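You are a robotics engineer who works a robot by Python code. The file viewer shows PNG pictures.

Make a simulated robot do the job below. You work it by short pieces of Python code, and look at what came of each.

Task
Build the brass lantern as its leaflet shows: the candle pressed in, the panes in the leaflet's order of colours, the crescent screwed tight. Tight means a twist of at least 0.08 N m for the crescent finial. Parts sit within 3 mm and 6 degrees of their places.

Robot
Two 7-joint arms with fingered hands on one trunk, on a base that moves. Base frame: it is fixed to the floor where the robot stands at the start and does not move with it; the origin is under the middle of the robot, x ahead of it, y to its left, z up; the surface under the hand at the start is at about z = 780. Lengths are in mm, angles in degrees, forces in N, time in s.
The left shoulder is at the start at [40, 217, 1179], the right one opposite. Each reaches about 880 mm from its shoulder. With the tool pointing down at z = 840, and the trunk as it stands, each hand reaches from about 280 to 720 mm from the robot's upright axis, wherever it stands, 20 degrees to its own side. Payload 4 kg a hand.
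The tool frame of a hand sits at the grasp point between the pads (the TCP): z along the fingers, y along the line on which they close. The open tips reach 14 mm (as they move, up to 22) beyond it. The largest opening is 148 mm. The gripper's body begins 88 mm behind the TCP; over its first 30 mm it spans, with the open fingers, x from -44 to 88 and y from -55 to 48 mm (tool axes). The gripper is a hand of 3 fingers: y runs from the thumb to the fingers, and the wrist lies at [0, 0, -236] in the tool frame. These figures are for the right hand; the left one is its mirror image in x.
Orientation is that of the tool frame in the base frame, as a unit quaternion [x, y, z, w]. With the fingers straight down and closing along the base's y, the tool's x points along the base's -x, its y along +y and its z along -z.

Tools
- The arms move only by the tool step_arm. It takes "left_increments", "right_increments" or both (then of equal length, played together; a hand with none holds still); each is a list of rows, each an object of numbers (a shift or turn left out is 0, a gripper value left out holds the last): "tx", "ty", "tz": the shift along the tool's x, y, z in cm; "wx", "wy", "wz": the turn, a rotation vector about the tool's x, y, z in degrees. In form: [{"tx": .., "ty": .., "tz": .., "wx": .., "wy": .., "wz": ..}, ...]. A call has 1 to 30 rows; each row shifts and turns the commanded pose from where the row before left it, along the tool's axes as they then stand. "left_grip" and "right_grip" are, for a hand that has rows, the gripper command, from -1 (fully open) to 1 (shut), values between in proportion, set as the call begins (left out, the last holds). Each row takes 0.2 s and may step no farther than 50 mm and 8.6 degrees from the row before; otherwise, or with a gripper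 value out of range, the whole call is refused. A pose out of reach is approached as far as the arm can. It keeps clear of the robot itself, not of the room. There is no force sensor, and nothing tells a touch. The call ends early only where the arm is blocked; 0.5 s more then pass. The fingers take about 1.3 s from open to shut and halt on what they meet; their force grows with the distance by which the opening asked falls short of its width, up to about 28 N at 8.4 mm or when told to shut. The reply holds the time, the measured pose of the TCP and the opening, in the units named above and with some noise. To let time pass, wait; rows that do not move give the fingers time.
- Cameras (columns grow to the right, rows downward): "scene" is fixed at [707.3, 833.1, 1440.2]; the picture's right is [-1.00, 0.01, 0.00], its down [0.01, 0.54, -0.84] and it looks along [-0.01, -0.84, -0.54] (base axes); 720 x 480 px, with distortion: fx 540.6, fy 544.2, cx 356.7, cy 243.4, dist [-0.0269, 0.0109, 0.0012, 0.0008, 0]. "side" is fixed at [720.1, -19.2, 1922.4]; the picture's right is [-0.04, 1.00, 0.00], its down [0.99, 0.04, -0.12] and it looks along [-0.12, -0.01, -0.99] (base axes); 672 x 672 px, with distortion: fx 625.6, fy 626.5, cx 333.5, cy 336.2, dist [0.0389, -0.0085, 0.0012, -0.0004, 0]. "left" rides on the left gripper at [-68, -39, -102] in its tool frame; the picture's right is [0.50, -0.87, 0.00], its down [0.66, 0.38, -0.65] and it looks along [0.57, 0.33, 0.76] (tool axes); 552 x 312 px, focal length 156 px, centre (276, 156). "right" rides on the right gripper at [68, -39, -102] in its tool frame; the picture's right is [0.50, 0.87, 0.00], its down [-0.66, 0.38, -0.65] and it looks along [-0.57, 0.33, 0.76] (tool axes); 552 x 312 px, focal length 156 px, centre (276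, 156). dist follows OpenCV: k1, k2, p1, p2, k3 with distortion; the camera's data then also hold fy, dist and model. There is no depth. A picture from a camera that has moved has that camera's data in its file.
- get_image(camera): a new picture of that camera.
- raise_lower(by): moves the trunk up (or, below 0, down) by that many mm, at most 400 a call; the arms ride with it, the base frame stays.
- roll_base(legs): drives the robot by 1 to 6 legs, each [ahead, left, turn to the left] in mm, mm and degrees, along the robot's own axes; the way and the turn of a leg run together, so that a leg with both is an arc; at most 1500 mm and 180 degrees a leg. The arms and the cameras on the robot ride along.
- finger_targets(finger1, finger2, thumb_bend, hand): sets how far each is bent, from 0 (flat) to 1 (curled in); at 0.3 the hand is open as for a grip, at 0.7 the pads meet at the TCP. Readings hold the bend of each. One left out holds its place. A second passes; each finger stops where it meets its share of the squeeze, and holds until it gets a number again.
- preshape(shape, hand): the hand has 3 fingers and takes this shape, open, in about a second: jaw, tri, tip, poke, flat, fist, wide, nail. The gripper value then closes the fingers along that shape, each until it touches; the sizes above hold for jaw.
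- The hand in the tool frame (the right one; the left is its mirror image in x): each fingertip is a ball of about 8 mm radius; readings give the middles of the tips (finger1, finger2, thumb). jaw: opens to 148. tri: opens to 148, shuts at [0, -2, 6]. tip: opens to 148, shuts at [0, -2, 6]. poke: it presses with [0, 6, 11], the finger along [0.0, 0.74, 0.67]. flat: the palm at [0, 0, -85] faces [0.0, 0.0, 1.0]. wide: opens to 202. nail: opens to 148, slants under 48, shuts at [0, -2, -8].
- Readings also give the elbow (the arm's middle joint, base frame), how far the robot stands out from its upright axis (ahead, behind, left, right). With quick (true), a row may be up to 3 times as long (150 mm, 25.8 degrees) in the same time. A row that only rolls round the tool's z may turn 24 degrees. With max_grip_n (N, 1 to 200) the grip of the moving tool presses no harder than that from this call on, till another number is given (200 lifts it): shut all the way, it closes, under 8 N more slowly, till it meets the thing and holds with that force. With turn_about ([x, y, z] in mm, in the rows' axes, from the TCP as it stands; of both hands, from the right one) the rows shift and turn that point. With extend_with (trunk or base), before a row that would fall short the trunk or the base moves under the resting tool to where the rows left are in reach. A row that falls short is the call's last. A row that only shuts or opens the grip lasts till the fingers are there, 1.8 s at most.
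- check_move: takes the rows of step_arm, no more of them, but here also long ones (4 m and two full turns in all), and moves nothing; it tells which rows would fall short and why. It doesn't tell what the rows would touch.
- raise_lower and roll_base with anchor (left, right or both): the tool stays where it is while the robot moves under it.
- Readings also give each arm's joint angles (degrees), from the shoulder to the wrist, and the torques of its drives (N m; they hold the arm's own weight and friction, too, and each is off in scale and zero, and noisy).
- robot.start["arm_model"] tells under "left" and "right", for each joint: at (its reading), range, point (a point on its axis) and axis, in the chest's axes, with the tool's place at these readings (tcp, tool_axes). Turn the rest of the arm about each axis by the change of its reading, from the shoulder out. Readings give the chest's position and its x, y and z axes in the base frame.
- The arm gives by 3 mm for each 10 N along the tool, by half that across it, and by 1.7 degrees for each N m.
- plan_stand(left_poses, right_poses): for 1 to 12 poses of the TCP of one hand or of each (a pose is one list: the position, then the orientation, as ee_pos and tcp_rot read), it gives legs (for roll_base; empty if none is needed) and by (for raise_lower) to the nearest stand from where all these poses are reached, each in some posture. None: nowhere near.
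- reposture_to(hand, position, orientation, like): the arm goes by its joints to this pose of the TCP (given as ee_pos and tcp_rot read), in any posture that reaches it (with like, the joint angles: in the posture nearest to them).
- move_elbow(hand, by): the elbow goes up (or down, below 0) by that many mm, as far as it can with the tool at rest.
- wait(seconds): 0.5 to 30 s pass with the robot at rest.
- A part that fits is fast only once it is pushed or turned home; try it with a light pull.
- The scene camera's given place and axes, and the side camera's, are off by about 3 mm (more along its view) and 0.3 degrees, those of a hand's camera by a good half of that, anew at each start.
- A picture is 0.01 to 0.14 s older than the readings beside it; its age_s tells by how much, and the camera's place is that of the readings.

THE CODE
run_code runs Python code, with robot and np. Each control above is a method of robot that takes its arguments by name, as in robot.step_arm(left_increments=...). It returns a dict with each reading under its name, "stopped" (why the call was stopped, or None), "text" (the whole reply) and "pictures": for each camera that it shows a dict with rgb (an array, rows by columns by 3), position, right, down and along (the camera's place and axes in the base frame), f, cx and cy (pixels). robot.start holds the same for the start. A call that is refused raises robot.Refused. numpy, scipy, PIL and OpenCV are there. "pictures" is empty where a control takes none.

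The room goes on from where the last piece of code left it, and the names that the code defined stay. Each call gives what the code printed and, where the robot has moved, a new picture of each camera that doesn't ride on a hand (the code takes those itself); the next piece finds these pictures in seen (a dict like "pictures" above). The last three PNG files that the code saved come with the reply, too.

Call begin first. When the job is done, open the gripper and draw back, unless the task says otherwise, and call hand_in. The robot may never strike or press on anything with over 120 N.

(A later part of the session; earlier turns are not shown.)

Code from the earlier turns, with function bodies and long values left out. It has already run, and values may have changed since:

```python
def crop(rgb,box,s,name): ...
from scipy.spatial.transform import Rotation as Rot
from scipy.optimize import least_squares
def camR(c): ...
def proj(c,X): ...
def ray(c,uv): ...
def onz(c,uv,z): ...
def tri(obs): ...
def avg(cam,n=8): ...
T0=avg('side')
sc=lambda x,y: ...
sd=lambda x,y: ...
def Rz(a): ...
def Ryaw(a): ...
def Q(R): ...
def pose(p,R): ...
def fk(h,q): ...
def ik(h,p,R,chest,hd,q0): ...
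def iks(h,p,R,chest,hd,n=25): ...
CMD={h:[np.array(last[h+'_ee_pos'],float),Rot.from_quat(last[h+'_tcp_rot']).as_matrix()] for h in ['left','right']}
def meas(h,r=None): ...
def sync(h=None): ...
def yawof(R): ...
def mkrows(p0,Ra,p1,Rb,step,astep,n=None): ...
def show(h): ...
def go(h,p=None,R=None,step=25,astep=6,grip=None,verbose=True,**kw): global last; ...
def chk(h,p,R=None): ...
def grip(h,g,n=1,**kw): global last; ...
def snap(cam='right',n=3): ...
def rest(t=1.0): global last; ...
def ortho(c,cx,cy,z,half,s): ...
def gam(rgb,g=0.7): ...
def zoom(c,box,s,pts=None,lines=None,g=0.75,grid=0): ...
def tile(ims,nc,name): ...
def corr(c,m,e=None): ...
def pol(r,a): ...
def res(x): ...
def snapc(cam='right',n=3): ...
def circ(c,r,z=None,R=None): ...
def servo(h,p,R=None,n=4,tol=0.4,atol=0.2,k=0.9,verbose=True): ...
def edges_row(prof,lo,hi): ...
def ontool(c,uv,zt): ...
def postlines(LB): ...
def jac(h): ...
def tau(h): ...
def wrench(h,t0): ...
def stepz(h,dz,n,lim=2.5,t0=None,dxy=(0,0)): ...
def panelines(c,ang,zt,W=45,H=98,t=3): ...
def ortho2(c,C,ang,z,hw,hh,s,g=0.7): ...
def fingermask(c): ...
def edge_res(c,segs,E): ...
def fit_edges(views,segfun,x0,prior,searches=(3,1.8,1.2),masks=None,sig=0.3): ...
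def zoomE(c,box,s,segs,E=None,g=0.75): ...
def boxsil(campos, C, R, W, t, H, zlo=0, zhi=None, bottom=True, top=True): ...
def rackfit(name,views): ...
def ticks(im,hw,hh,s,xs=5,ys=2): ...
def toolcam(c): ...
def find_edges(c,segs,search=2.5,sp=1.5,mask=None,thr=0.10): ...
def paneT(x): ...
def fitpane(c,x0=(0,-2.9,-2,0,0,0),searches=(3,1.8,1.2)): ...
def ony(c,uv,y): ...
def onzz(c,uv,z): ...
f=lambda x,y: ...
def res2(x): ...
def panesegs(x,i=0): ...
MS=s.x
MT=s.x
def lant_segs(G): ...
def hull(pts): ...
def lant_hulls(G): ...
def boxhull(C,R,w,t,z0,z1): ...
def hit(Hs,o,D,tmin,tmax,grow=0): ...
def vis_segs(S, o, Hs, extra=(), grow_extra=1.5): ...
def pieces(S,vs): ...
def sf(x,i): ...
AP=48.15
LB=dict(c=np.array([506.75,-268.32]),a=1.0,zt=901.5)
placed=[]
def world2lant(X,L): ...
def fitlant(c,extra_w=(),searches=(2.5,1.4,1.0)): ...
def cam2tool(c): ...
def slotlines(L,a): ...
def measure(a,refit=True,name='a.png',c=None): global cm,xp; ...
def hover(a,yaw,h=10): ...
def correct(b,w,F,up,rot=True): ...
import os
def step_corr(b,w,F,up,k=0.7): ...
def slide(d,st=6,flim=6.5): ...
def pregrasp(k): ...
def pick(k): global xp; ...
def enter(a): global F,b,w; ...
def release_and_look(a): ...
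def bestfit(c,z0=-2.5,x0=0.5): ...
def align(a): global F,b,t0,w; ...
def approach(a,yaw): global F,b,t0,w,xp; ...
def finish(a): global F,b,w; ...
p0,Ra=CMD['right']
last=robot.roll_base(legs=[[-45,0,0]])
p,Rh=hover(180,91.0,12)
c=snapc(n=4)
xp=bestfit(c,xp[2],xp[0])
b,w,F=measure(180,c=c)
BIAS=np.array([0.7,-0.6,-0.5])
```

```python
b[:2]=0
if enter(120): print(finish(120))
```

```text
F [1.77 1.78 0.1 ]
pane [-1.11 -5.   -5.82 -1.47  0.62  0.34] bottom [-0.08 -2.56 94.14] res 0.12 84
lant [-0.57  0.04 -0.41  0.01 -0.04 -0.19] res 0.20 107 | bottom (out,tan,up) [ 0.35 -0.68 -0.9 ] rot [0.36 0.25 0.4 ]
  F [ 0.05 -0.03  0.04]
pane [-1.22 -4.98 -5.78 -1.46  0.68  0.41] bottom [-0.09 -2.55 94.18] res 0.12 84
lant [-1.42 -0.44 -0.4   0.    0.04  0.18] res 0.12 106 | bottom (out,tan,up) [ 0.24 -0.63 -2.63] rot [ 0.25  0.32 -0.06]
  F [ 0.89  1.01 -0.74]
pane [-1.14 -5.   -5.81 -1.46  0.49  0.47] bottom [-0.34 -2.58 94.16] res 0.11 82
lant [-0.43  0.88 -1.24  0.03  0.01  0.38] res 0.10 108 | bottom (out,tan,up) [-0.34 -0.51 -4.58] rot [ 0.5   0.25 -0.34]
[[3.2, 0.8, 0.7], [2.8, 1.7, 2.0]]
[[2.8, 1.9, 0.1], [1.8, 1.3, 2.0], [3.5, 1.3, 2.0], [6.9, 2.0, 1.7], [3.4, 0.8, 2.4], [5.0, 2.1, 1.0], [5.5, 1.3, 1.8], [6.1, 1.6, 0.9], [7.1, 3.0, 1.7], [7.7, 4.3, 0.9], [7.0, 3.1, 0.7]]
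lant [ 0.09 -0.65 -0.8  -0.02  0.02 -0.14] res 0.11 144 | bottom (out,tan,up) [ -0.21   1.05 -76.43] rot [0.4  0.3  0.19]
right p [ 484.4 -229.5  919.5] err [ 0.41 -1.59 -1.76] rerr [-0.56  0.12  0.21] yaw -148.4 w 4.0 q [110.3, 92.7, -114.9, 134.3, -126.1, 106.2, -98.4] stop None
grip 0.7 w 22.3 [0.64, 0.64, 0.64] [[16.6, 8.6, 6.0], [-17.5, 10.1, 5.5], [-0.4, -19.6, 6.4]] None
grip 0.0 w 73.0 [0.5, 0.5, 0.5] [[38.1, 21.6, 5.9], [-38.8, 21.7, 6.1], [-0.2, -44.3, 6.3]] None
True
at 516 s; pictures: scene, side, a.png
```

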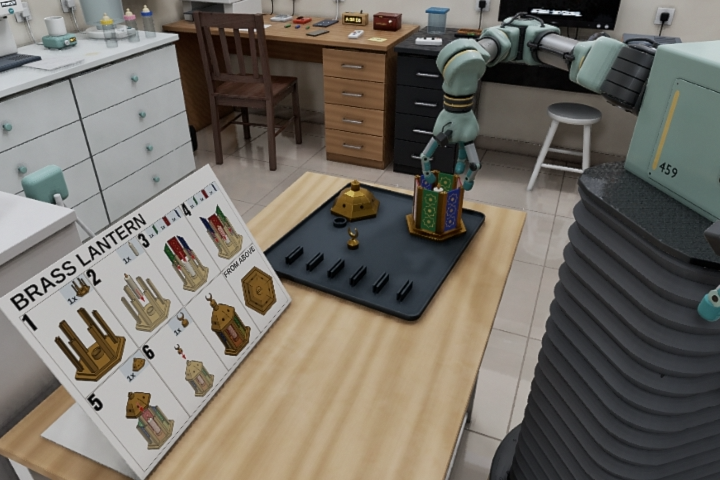

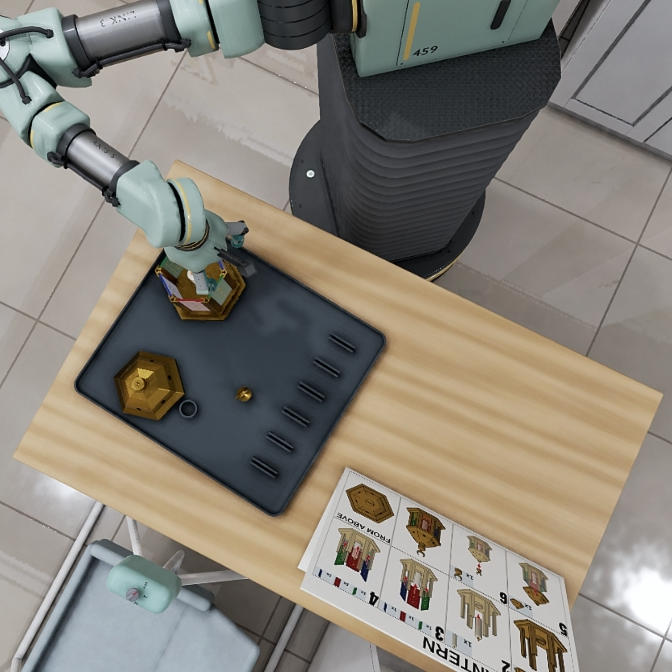

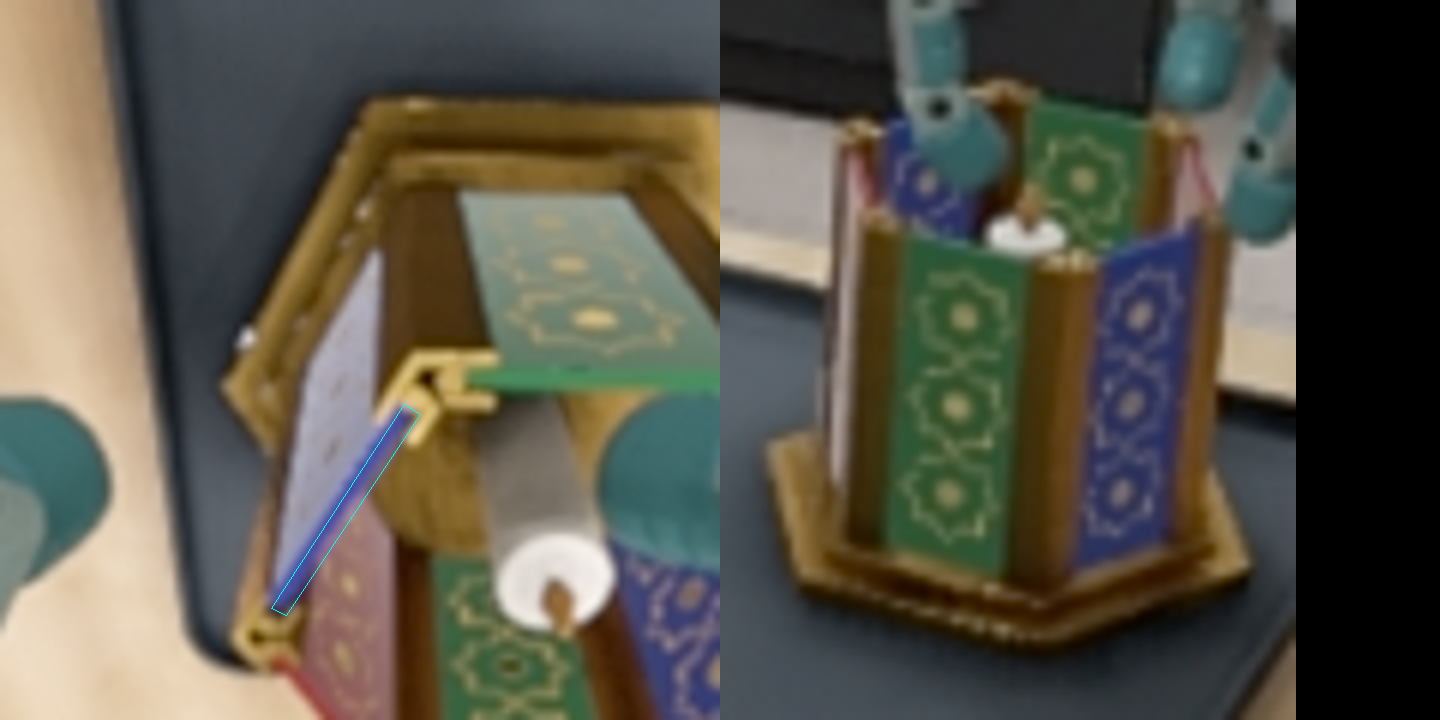

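```python
go('right',np.r_[LB['c'],945],Ryaw(151),verbose=False,grip=-1); rest(1); c=snapc()
L,x,r,n,sg,E=fitlant(c); print(x,r,n)
zoom(c,(196,10,356,180),7,lines=sum([panelines(L[0]+pol(AP,a+1),a+91,L[0][2]-1,44,100)[:1] for a in placed],[])).save('a.png')
grip('right',1.0,max_grip_n=20)
def presspane(a,yaw):
    R=Ryaw(yaw); p=np.r_[LB['c'],0]+pol(AP,a+LB['a'])-R@[0,3,0]-BIAS*[1,1,0]
    go('right',p+[0,0,935],R,astep=8,verbose=False); go('right',p+[0,0,921],step=4,verbose=False); rest(0.5)
    t0=tau('right'); log=[]
    for i in range(9):
        go('right',CMD['right'][0]+[0,0,-1.5],step=2,verbose=False); Fz=wrench('right',t0)[2]
        log.append((round(CMD['right'][0][2],1),float(meas('right')[0][2]),round(float(Fz),1)))
        if Fz>9: break
    print(a,[(float(u),v,f) for u,v,f in log],last['right_fingertips'])
    go('right',p+[0,0,935],step=5,verbose=False)
presspane(60,151)
```

```text
[-0.52  1.36  0.65  0.05  0.04  0.04] 0.1540498774318001 167
grip 1.0 w 0.2 [0.69, 0.69, 0.7] [[6.7, 3.8, 7.9], [-6.2, 4.2, 8.0], [0.7, -8.5, 7.1]] None
60 [(919.5, 918.7, 2.3), (918.0, 915.2, 1.8), (916.5, 914.9, 3.6), (915.0, 914.4, 6.7), (913.5, 914.4, 9.3)] [[6.0, 2.8, 6.6], [-4.4, 2.8, 5.5], [-0.1, -6.1, 6.4]]
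at 532 s; pictures: scene, side, a.png
```

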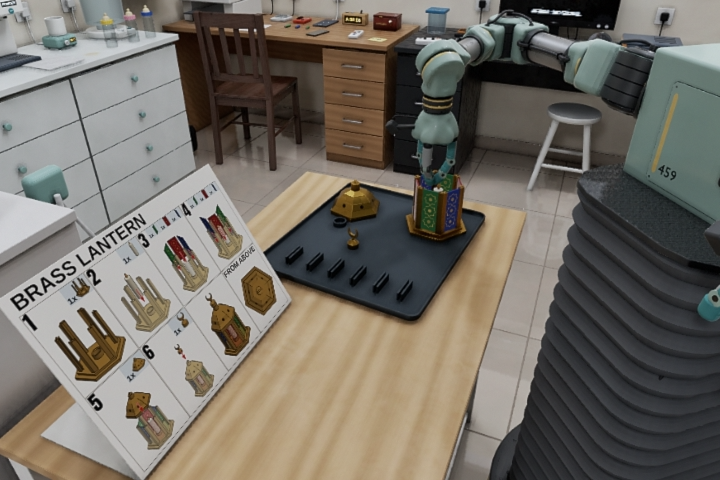

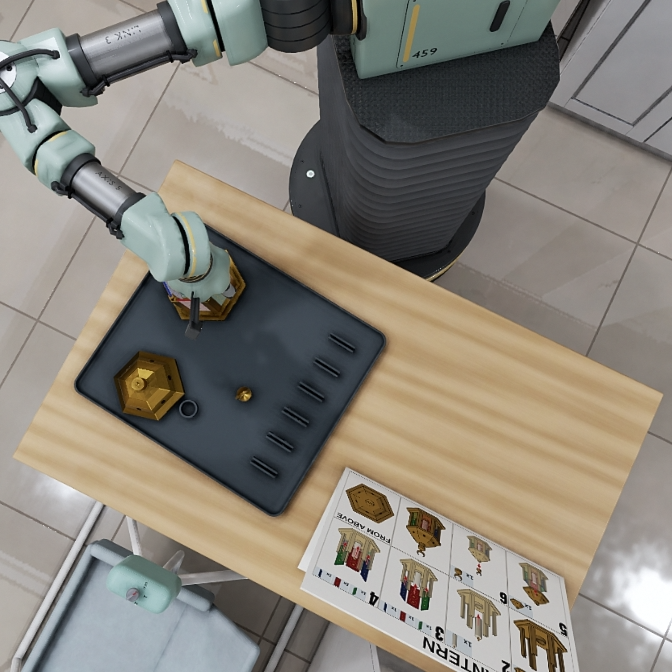

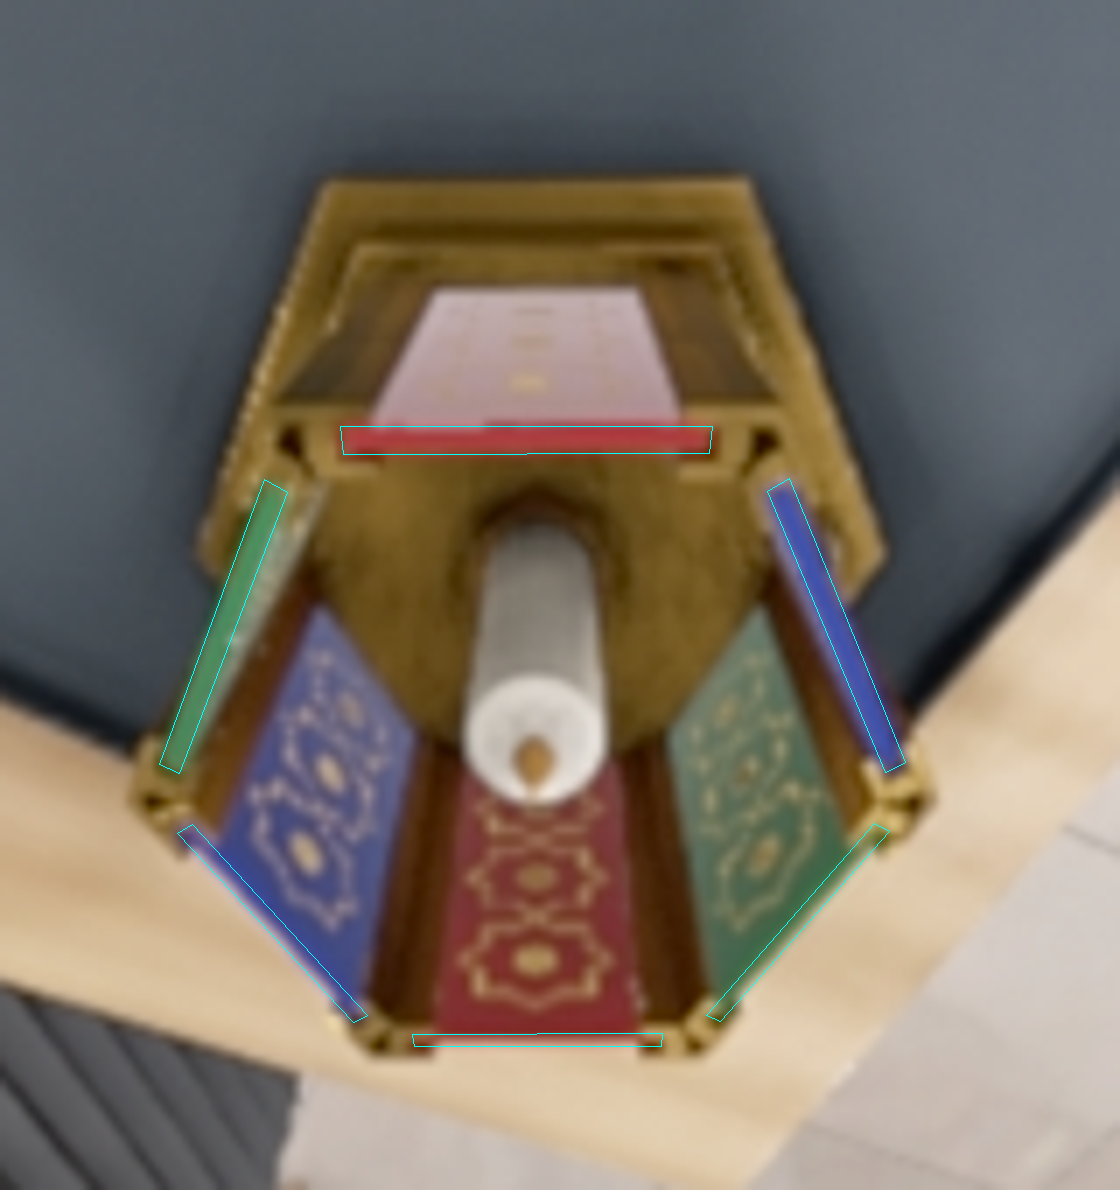

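```python
for a,y in [(0,91),(-60,31),(-120,-29),(180,91),(120,31)]: presspane(a,y)
go('right',np.r_[LB['c'],960],Ryaw(60),grip=-1); rest(0.5)
T1=corr(snap('side',4),MT); S1=corr(snap('scene',4),MS)
tile([zoom(T1,(105,340,205,430),9),zoom(S1,(322,172,392,232),13)],2,'a.png')
```

```text
0 [(919.5, 918.0, 1.3), (918.0, 916.7, 1.9), (916.5, 915.5, 2.8), (915.0, 915.4, 6.0), (913.5, 915.3, 7.6), (912.0, 914.6, 11.5)] [[6.0, 2.8, 6.6], [-3.4, 2.9, 6.4], [-0.1, -6.1, 6.4]]
-60 [(919.5, 917.1, 1.8), (918.0, 915.7, 3.9), (916.5, 915.3, 4.1), (915.0, 915.2, 6.2), (913.5, 914.7, 7.8), (912.0, 914.6, 13.6)] [[6.0, 2.8, 6.6], [-3.9, 2.5, 6.0], [-0.1, -6.1, 6.4]]
-120 [(919.5, 916.9, 2.5), (918.0, 917.1, 3.6), (916.5, 916.1, 5.6), (915.0, 916.0, 6.4), (913.5, 915.1, 8.7), (912.0, 915.0, 12.3)] [[6.0, 2.8, 6.6], [-4.7, 2.6, 6.1], [-0.1, -6.1, 6.4]]
180 [(919.5, 917.5, 1.3), (918.0, 915.7, 1.4), (916.5, 915.4, 1.5), (915.0, 915.2, 4.1), (913.5, 915.0, 5.5), (912.0, 914.8, 10.3)] [[6.0, 2.8, 6.6], [-4.4, 3.3, 6.2], [-0.1, -6.1, 6.4]]
120 [(919.5, 917.0, 2.1), (918.0, 916.1, 3.1), (916.5, 916.3, 3.9), (915.0, 916.2, 4.9), (913.5, 915.6, 10.3)] [[6.0, 2.8, 6.6], [-3.5, 3.2, 5.8], [-0.1, -6.1, 6.4]]
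right p [ 506.9 -269.8  957.1] err [ 0.35 -1.9  -2.9 ] rerr [-0.11  0.2   0.16] yaw 60.2 w 147.4 q [84.3, 95.2, -81.5, 127.2, -124.6, 112.5, 40.1] stop None
at 576 s; pictures: scene, side, a.png
```

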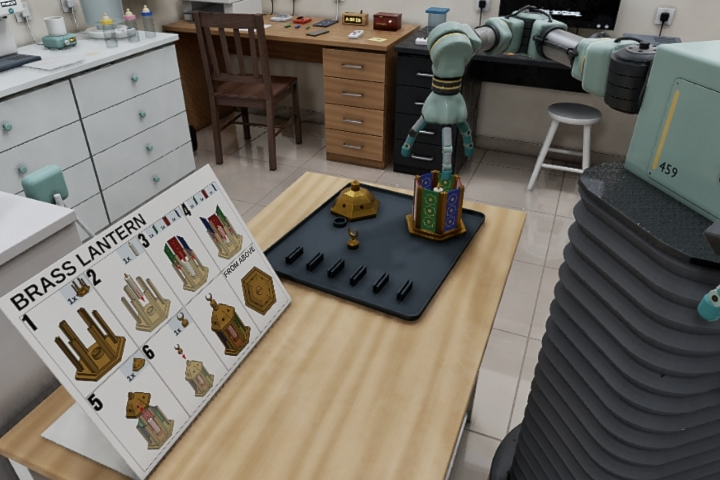

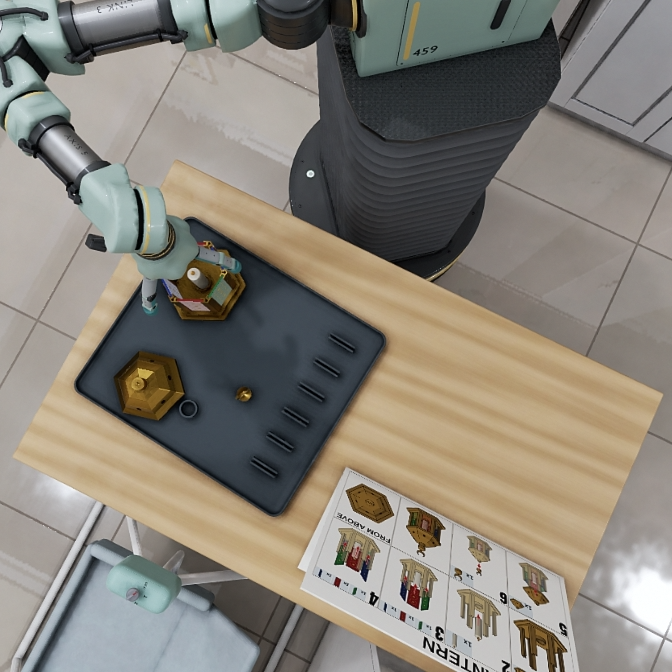

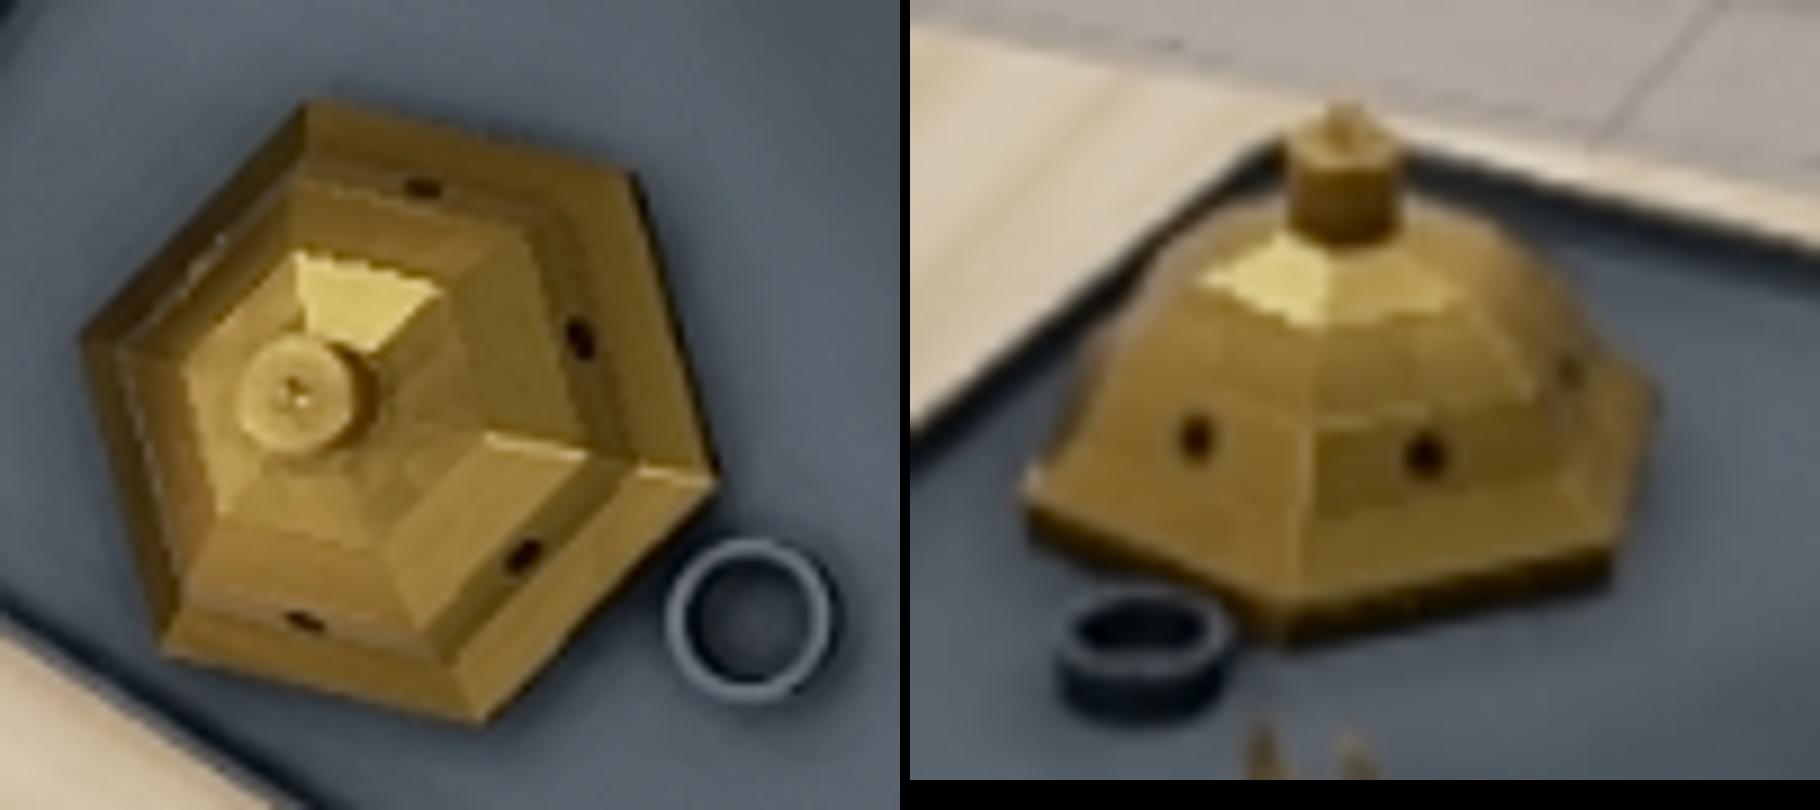

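```python
ft=lambda x,y:np.array((105+x/9,340+y/9)); fs=lambda x,y:np.array((322+(x-910)/13,172+y/13))
for a,b_ in [((483,722),(1025,503)),((716,487),(1283,608)),((635,172),(1615,545)),((310,100),(1660,390)),((298,395),(1342,143)),((293,395),(1342,106))]:
    print(*tri([(T1,ft(*a)),(S1,fs(*b_))]))
Cn=np.array([onz(T1,ft(*u),793) for u in [(310,100),(635,172),(716,487),(483,722),(160,650),(80,337)]]); Dc=Cn.mean(0)
print(Dc,np.linalg.norm((Cn-Dc)[:,:2],axis=1),np.degrees(np.arctan2(*(Cn-Dc)[:,1::-1].T))%60)
print('was',np.array([onz(corr(T0,MT),(100+x/9,320+y/9),793) for x,y in [(305,75),(622,157),(695,470),(455,705),(133,615),(65,300)]]).mean(0))
VD=[]
go('right',np.r_[Dc[:2],960],verbose=False)
for y in [-15,45,105,165]:
    go('right',np.r_[Dc[:2],890],Ryaw(y),step=12,astep=8,verbose=False); rest(); VD.append(snapc())
show('right')
tile([zoom(v,(196,10,356,180),4.5) for v in VD],2,'a.png')
```

```text
[ 755.69 -332.76  792.95] [[-0.0, 0.0], [0.0, -0.0]]
[ 707.43 -289.82  794.27] [[0.0, -0.1], [-0.1, 0.0]]
[ 645.31 -310.22  794.94] [[0.0, -0.2], [-0.2, 0.0]]
[ 633.19 -377.14  791.19] [[0.0, -0.3], [-0.2, 0.0]]
[ 694.57 -354.4   856.69] [[-0.0, 0.2], [0.1, -0.0]]
[ 694.68 -352.68  865.18] [[-0.0, 0.1], [0.1, -0.0]]
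[ 694.95 -354.32  793.  ] [65.06 65.83 65.45 64.42 65.29 65.15] [20.01 18.52 18.8  19.57 18.7  19.37]
was [ 654.81 -370.02  793.  ]
right p [ 694.9 -355.4  886.4] err [-0.05 -1.08 -3.6 ] rerr [-0.31  0.27  0.18] yaw 165.2 w 146.7 q [78.6, 73.2, -85.7, 72.4, -122.1, 99.7, -91.5] stop None
at 592 s; pictures: scene, side, a.png
```

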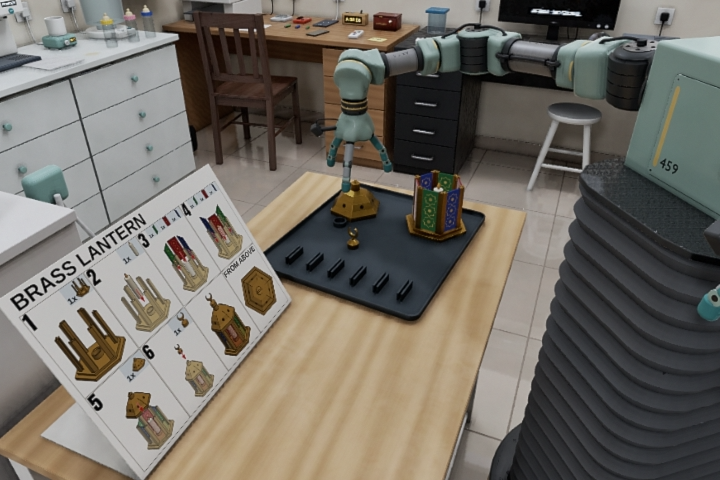

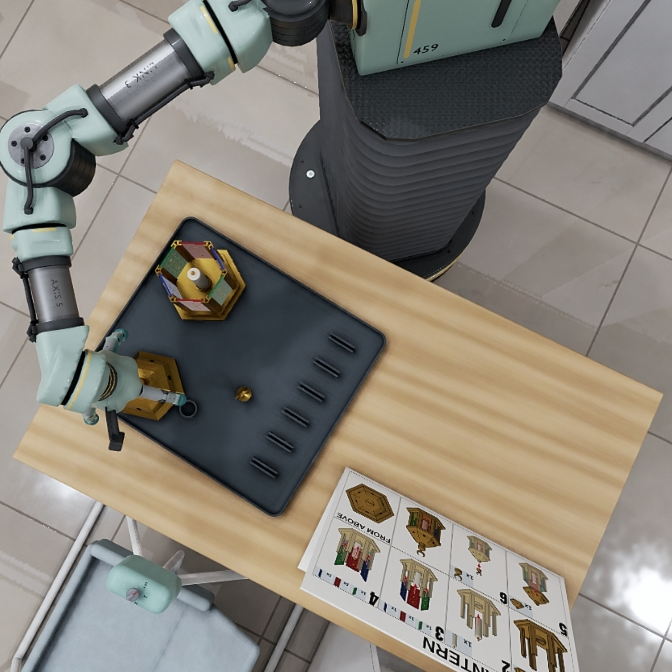

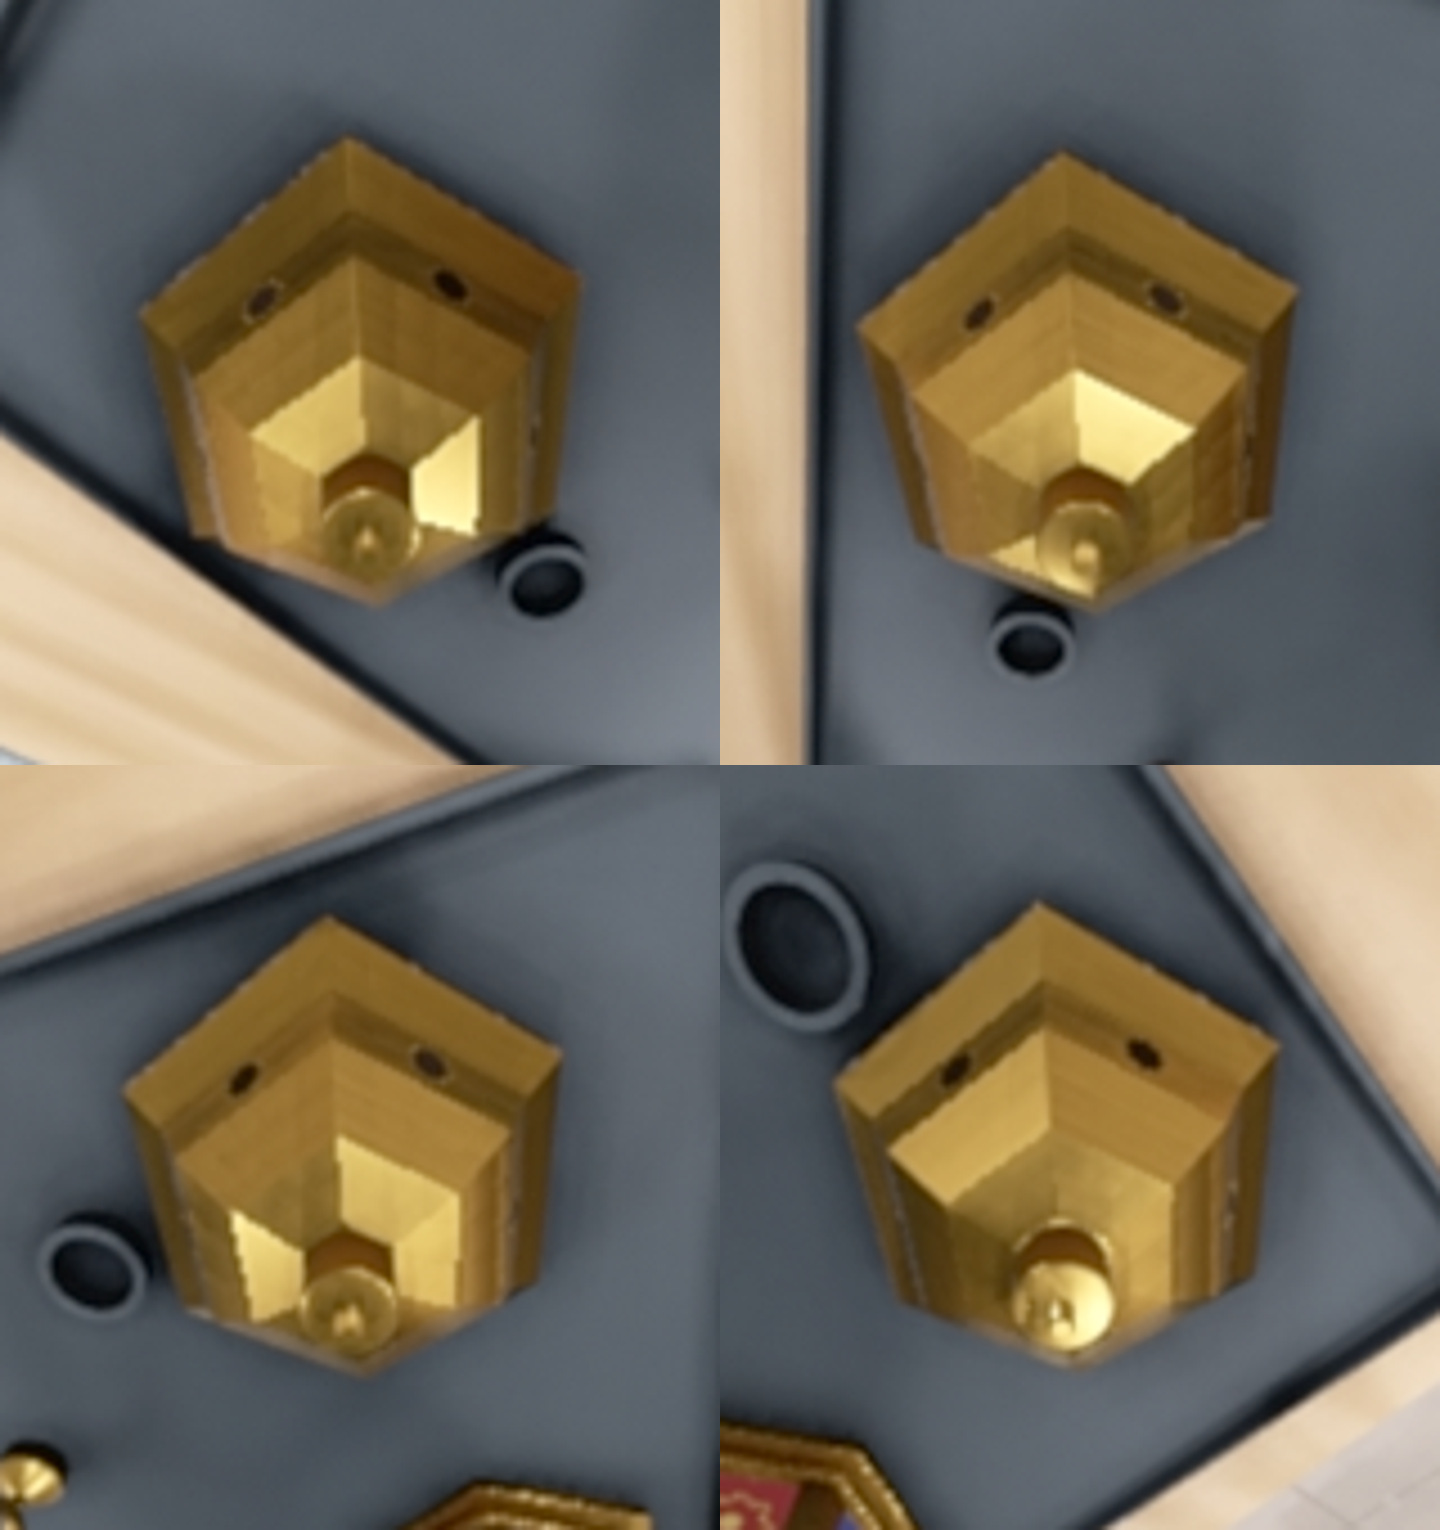

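```python
fd=lambda x,y:np.array((196+x%720/4.5,10+y%765/4.5))
v=VD[1]; Dc=np.array([695,-354.3,0])
ringpk={0:[(1063,150),(1298,288),(857,327)],1:[(1068,228),(1260,335),(893,362)],2:[(1070,268),(1245,368),(915,398)],3:[(1076,370),(1192,428),(968,442)]}
RG=[]
for k,u in ringpk.items():
    s=least_squares(lambda x:(proj(v,[Dc+pol(x[0],a)+[0,0,x[1]]+np.r_[x[2:4],0] for a in (259.2,199.2,319.2)])-[fd(*q) for q in u]).ravel().tolist()+list(x[2:4]*1.0),[50,810,0,0]); print(k,s.x,s.fun.std()); RG.append(s.x[:2])
print(tri([(VD[0],fd(370,535)),(VD[1],fd(1084,543)),(VD[2],fd(349,1308)),(VD[3],fd(1064,1305))]))
def dome_segs(RG,ridges=True):
    S=[]
    for j,(R,z) in enumerate(RG):
        for k in range(6):
            A=pol(R,30+60*k)+[0,0,z]; B=pol(R,90+60*k)+[0,0,z]; d=(B-A)/np.linalg.norm(B-A); S.append((A+2*d,B-2*d))
    for j in range(3):
        for k in range(6):
            A=pol(RG[j][0],30+60*k)+[0,0,RG[j][1]]; B=pol(RG[j+1][0],30+60*k)+[0,0,RG[j+1][1]]; d=(B-A)/np.linalg.norm(B-A); S.append((A+2*d,B-2*d))
    return np.array(S)
def dome_hulls(RG):
    rr=lambda R,z:[pol(R,30+60*k)+[0,0,z] for k in range(6)]
    return [hull(rr(*RG[0])+rr(RG[0][0],0)+rr(*RG[1])),hull(rr(*RG[1])+rr(*RG[2])+rr(*RG[3])+rr(11,56)),hull([pol(12.5,30*k)+[0,0,z] for k in range(12) for z in (54,76)])]
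def vis_all(S,o,Hs):
    out=[]
    for k,(A,B) in enumerate(S):
        n=max(1,int(np.linalg.norm(B-A)/5)); f=np.linspace(0,1,n+1); M=A+((f[:-1]+f[1:])/2)[:,None]*(B-A)
        D=M-o; L=np.linalg.norm(D,axis=1); D=D/L[:,None]
        if k<24:
            nrm=pol(1,60+60*(k%6))
            if (k//6 in (1,2)) and (o-M[0])@nrm<25: continue   # steep band seen edge-on
        elif (k-24)//6==1: continue
        for j in np.where(~hit(Hs,o,D,0,L-0.5,-0.1))[0]: out.append((k,f[j],f[j+1]))
    return out
RG=np.array(RG)-[0,784.5]; C0=np.array([695,-354.3,784.5]); A0=-10.8
VS=[vis_all(dome_segs(RG),Rz(A0).T@(v['position']-C0),dome_hulls(RG)) for v in VD]
def sf(x,i): return pieces(dome_segs(x[:8].reshape(4,2)),VS[i])@Rz(x[8]).T+C0+np.r_[x[9:11],0]-x[11+3*i:14+3*i]
x,Es,r,n=fit_edges(VD,sf,list(RG.ravel())+[A0,0,0]+[0]*12,[3]*8+[2,3,3]+[0.7]*12,searches=(2.2,1.5,1.0))
print(x[:8].reshape(4,2),x[8:11],x[11:].reshape(4,3),r,n)
tile([zoomE(VD[i],(216,30,336,160),7,sf(x,i),Es[i]) for i in (0,3)],2,'a.png')
```

```text
0 [ 65.61 794.33  -0.42   0.11] 0.35647822694417397
1 [ 52.67 807.09  -0.33   0.08] 0.2340830308516523
2 [ 46.   819.63  -0.68   0.17] 0.6812918842489675
3 [ 29.89 832.73  -0.6    0.15] 0.26169057808249363
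(array([ 694.75, -354.29,  855.19]), [[-0.2, -0.2], [-0.5, -0.2], [0.1, 0.7], [-0.2, -0.2]])
[[65.8   9.16]
 [53.72 20.37]
 [46.57 34.5 ]
 [30.31 48.66]] [-10.48  -0.34   0.02] [[ 0.12  0.31  0.08]
 [ 0.33 -0.82  0.23]
 [-0.42  0.34 -0.36]
 [-0.05 -0.15  0.15]] 0.14068641114899116 1529
at 592 s; pictures: a.png
```

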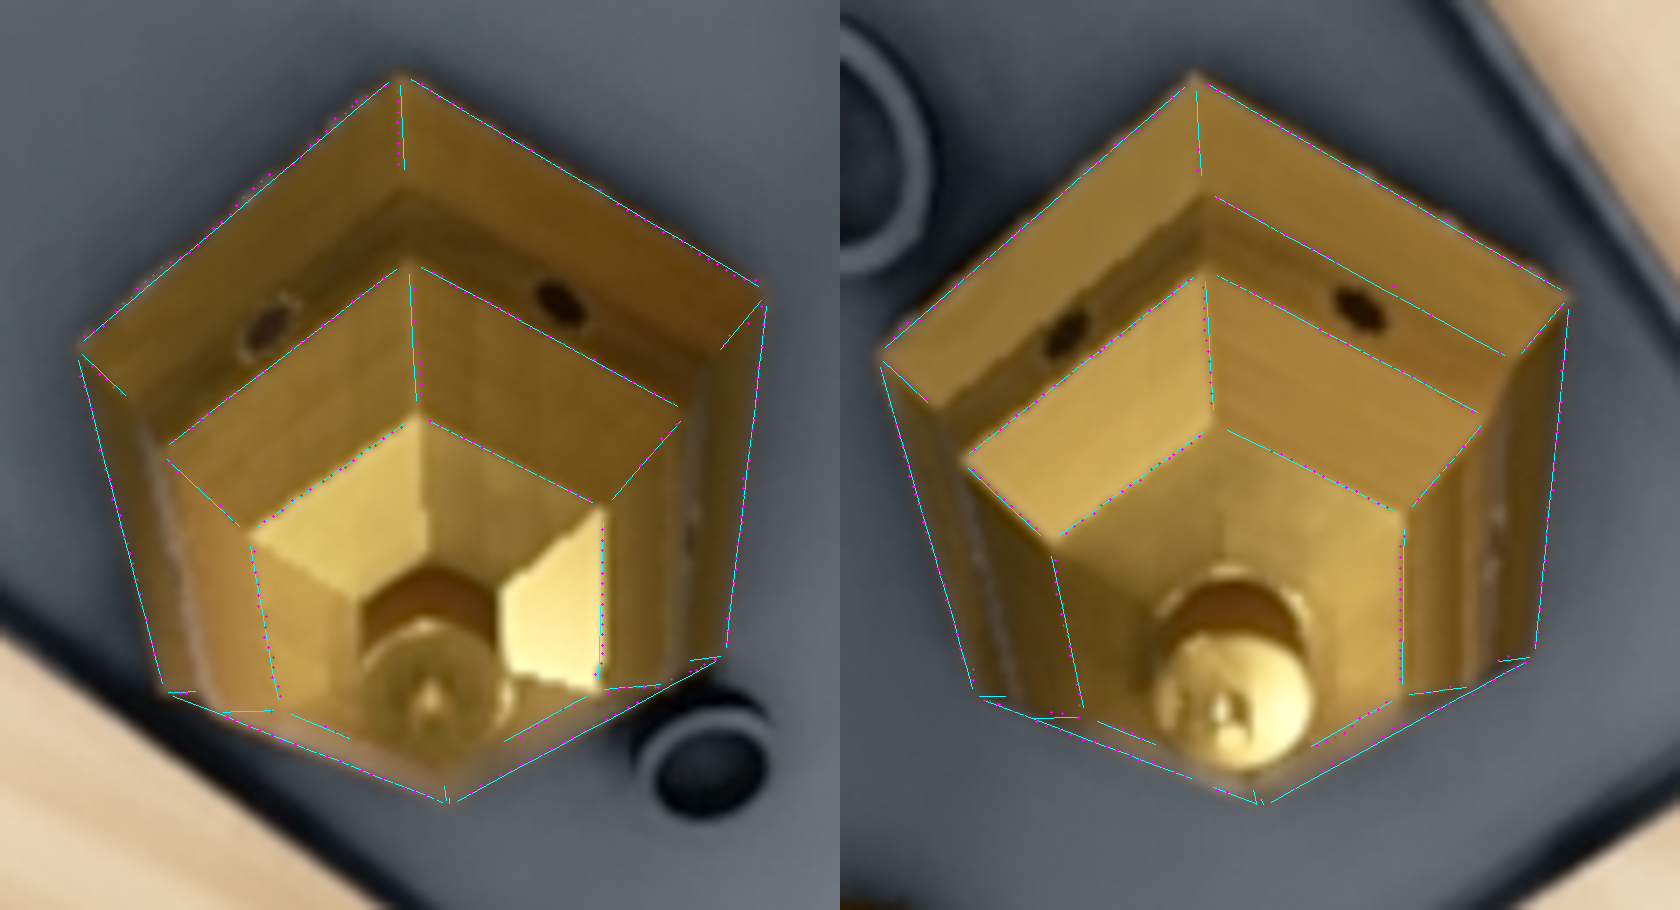

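```python
RG=x[:8].reshape(4,2).copy(); DS=dome_segs(RG); DH=dome_hulls(RG); DC=C0+np.r_[x[9:11],0]; DA=x[8]
bs=np.array([cam2tool(v)[0]+x[11+3*i:14+3*i]-np.r_[694.95,-354.32,890] for i,v in enumerate(VD)]); print(bs)
BIAS=bs.mean(0)
def fitdome(c,C,R,prior=(3,3,2,1.5,1.5,2),searches=(2.2,1.4,1.0),pivot=62):
    pcs=pieces(DS,vis_all(DS,R.T@(c['position']-C),DH))
    def T(x):
        R2=Rot.from_rotvec(np.radians(x[3:6])).as_matrix()@R
        return C+x[:3]+R@[0,0,pivot]-R2@[0,0,pivot],R2
    sf=lambda x,i:pcs@T(x)[1].T+T(x)[0]
    x,Es,r,n=fit_edges([c],sf,np.zeros(6),prior,searches=searches,masks=[fingermask(c)],sig=0.4)
    return T(x),x,r,n,sf(x,0),Es[0]
go('right',DC*[1,1,0]+[0,0,885]-BIAS,Ryaw(DA+60),astep=8,grip=0.35,verbose=False)
go('right',DC*[1,1,0]+[0,0,854]-BIAS,step=4); rest(0.7)
c=snapc(); D,x_,r,n,sg,E=fitdome(c,DC,Rz(DA),prior=(3,3,2,.15,.15,1)); tp,tR=cam2tool(c); print(x_,r,n,'dome origin - tcp',D[0]-tp)
zoomE(c,(196,30,356,200),6,sg,E).save('a.png')
```

```text
[[ 0.93 -1.99 -2.57]
 [ 0.63 -2.6  -2.52]
 [ 0.36 -2.8  -2.91]
 [ 1.38 -2.64 -3.11]]
right p [ 692.7 -353.9  854.5] err [-1.14 -2.12 -2.28] rerr [-0.3   0.37  0.12] yaw 49.6 w 47.7 q [69.2, 72.1, -77.7, 71.8, -123.6, 97.4, 25.1] stop None
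[ 0.06  0.71 -0.17  0.04 -0.18 -0.18] 0.09245805832412474 285 dome origin - tcp [  0.94  -0.1  -69.82]
at 598 s; pictures: scene, side, a.png
```

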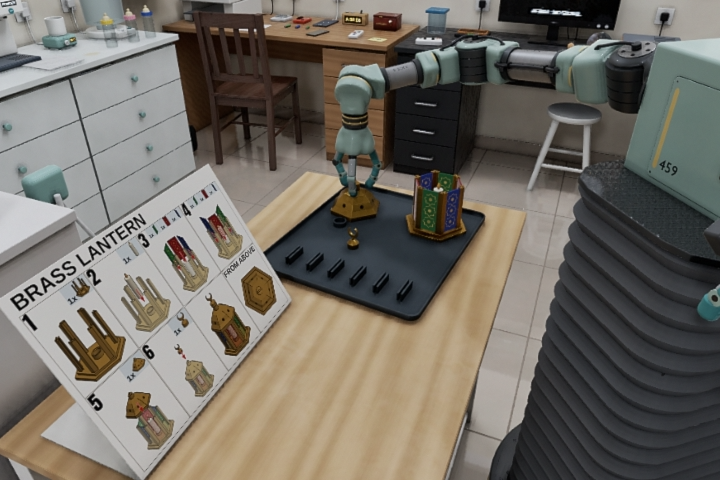

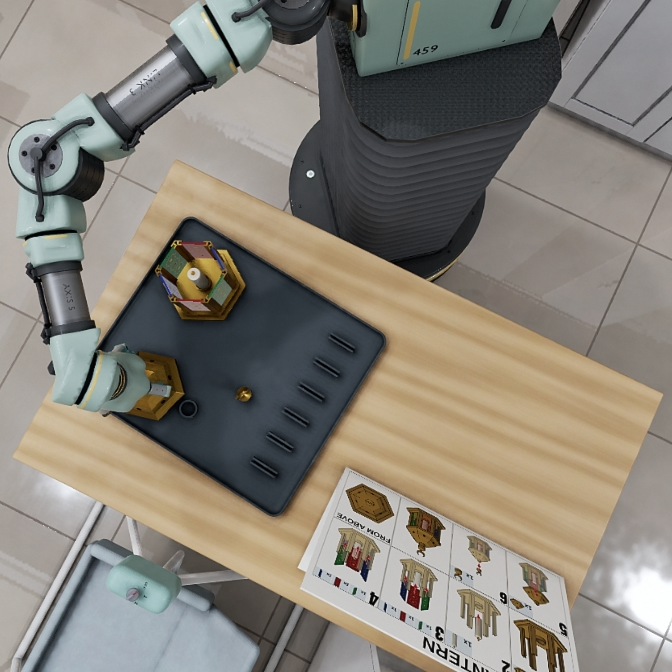

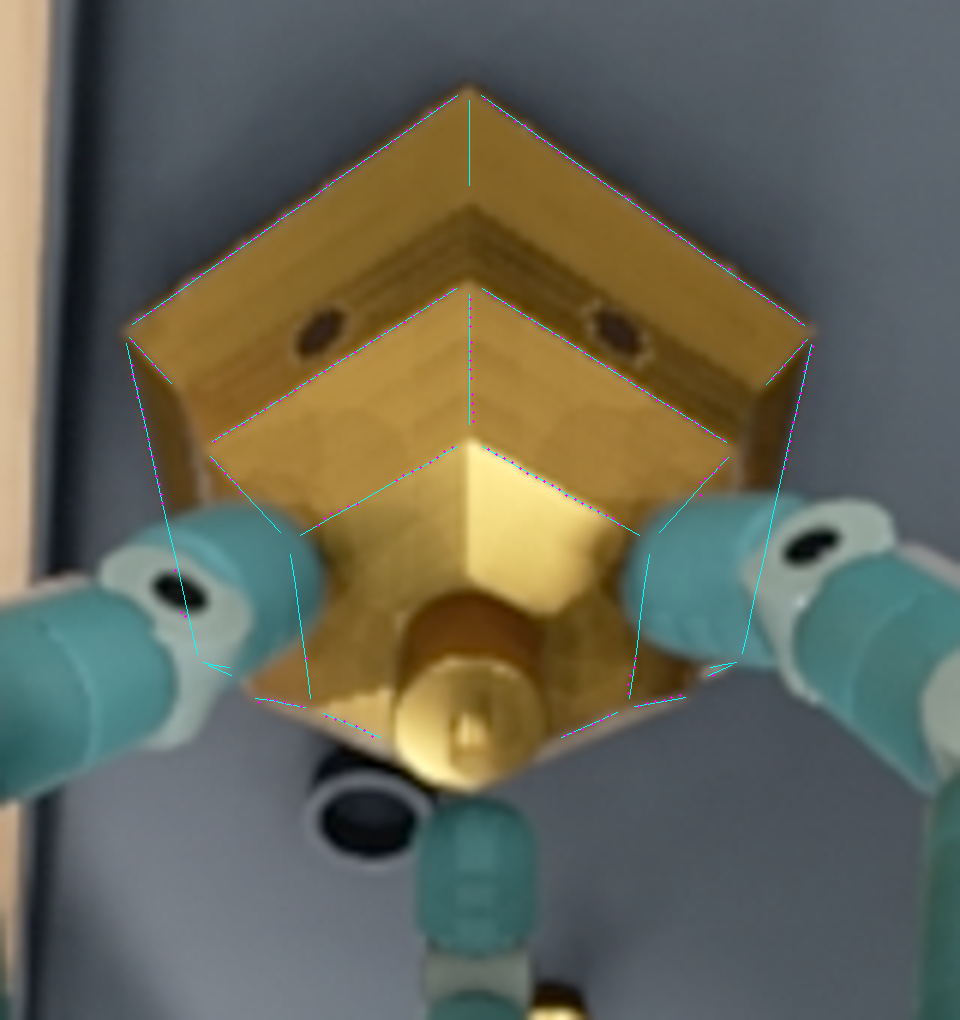

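```python
go('right',CMD['right'][0]+[0.7,0,-1.2],verbose=False); rest(0.5)
grip('right',1.0,max_grip_n=7); grip('right',1.0,max_grip_n=28); rest(0.5)
t0=tau('right')
go('right',CMD['right'][0]+[0,0,8],step=2); print(wrench('right',t0),last['right_fingertips'])
go('right',CMD['right'][0]+[0,0,22],step=5); rest(1); print(wrench('right',t0),last['right_fingertips'])
c=snapc(n=4); ct=toolcam(c)
Dt=(tR.T@(D[0]-tp)*[0,0,1]+[0,0,-1],tR.T@D[1])
Dt,x_,r,n,sg,E=fitdome(ct,*Dt,searches=(3,2,1.2,1)); print(x_,r,n,Dt[0],'axis',Dt[1][:,2])
tile([zoomE(ct,(196,30,356,200),6,sg,E),zoom(snap('scene'),(322,142,392,232),10)],2,'a.png')
```

```text
grip 1.0 w 18.4 [0.65, 0.65, 0.65] [[13.8, 8.0, 5.8], [-14.3, 8.1, 6.3], [0.1, -17.2, 6.0]] None
grip 1.0 w 17.4 [0.66, 0.66, 0.65] [[12.9, 7.7, 5.4], [-13.5, 7.7, 4.6], [0.2, -14.5, 4.5]] None
right p [ 693.5 -353.3  861.2] err [-1.04 -1.52 -2.38] rerr [-0.45  0.42  0.12] yaw 49.6 w 17.8 q [70.2, 72.3, -77.7, 72.0, -124.2, 98.7, 24.6] stop None
[-1.91  0.17 -2.46  0.36 -0.55 -0.02] [[12.9, 7.7, 5.4], [-13.5, 7.7, 4.6], [-0.3, -15.4, 5.2]]
right p [ 694.9 -352.1  883.4] err [ 0.36 -0.32 -2.18] rerr [-0.45  0.42  0.12] yaw 49.6 w 17.8 q [73.2, 72.9, -77.9, 73.0, -125.8, 102.6, 23.2] stop None
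[-6.8   1.14 -2.68  0.18 -1.68  0.04] [[12.9, 7.7, 5.4], [-13.5, 7.7, 4.6], [-0.3, -15.4, 5.2]]
[-1.39  0.04  0.14  0.91 -0.4   0.12] 0.08389055729493622 309 [-1.82 -0.95 68.94] axis [ 0.02  0.02 -1.  ]
at 607 s; pictures: scene, side, a.png
```

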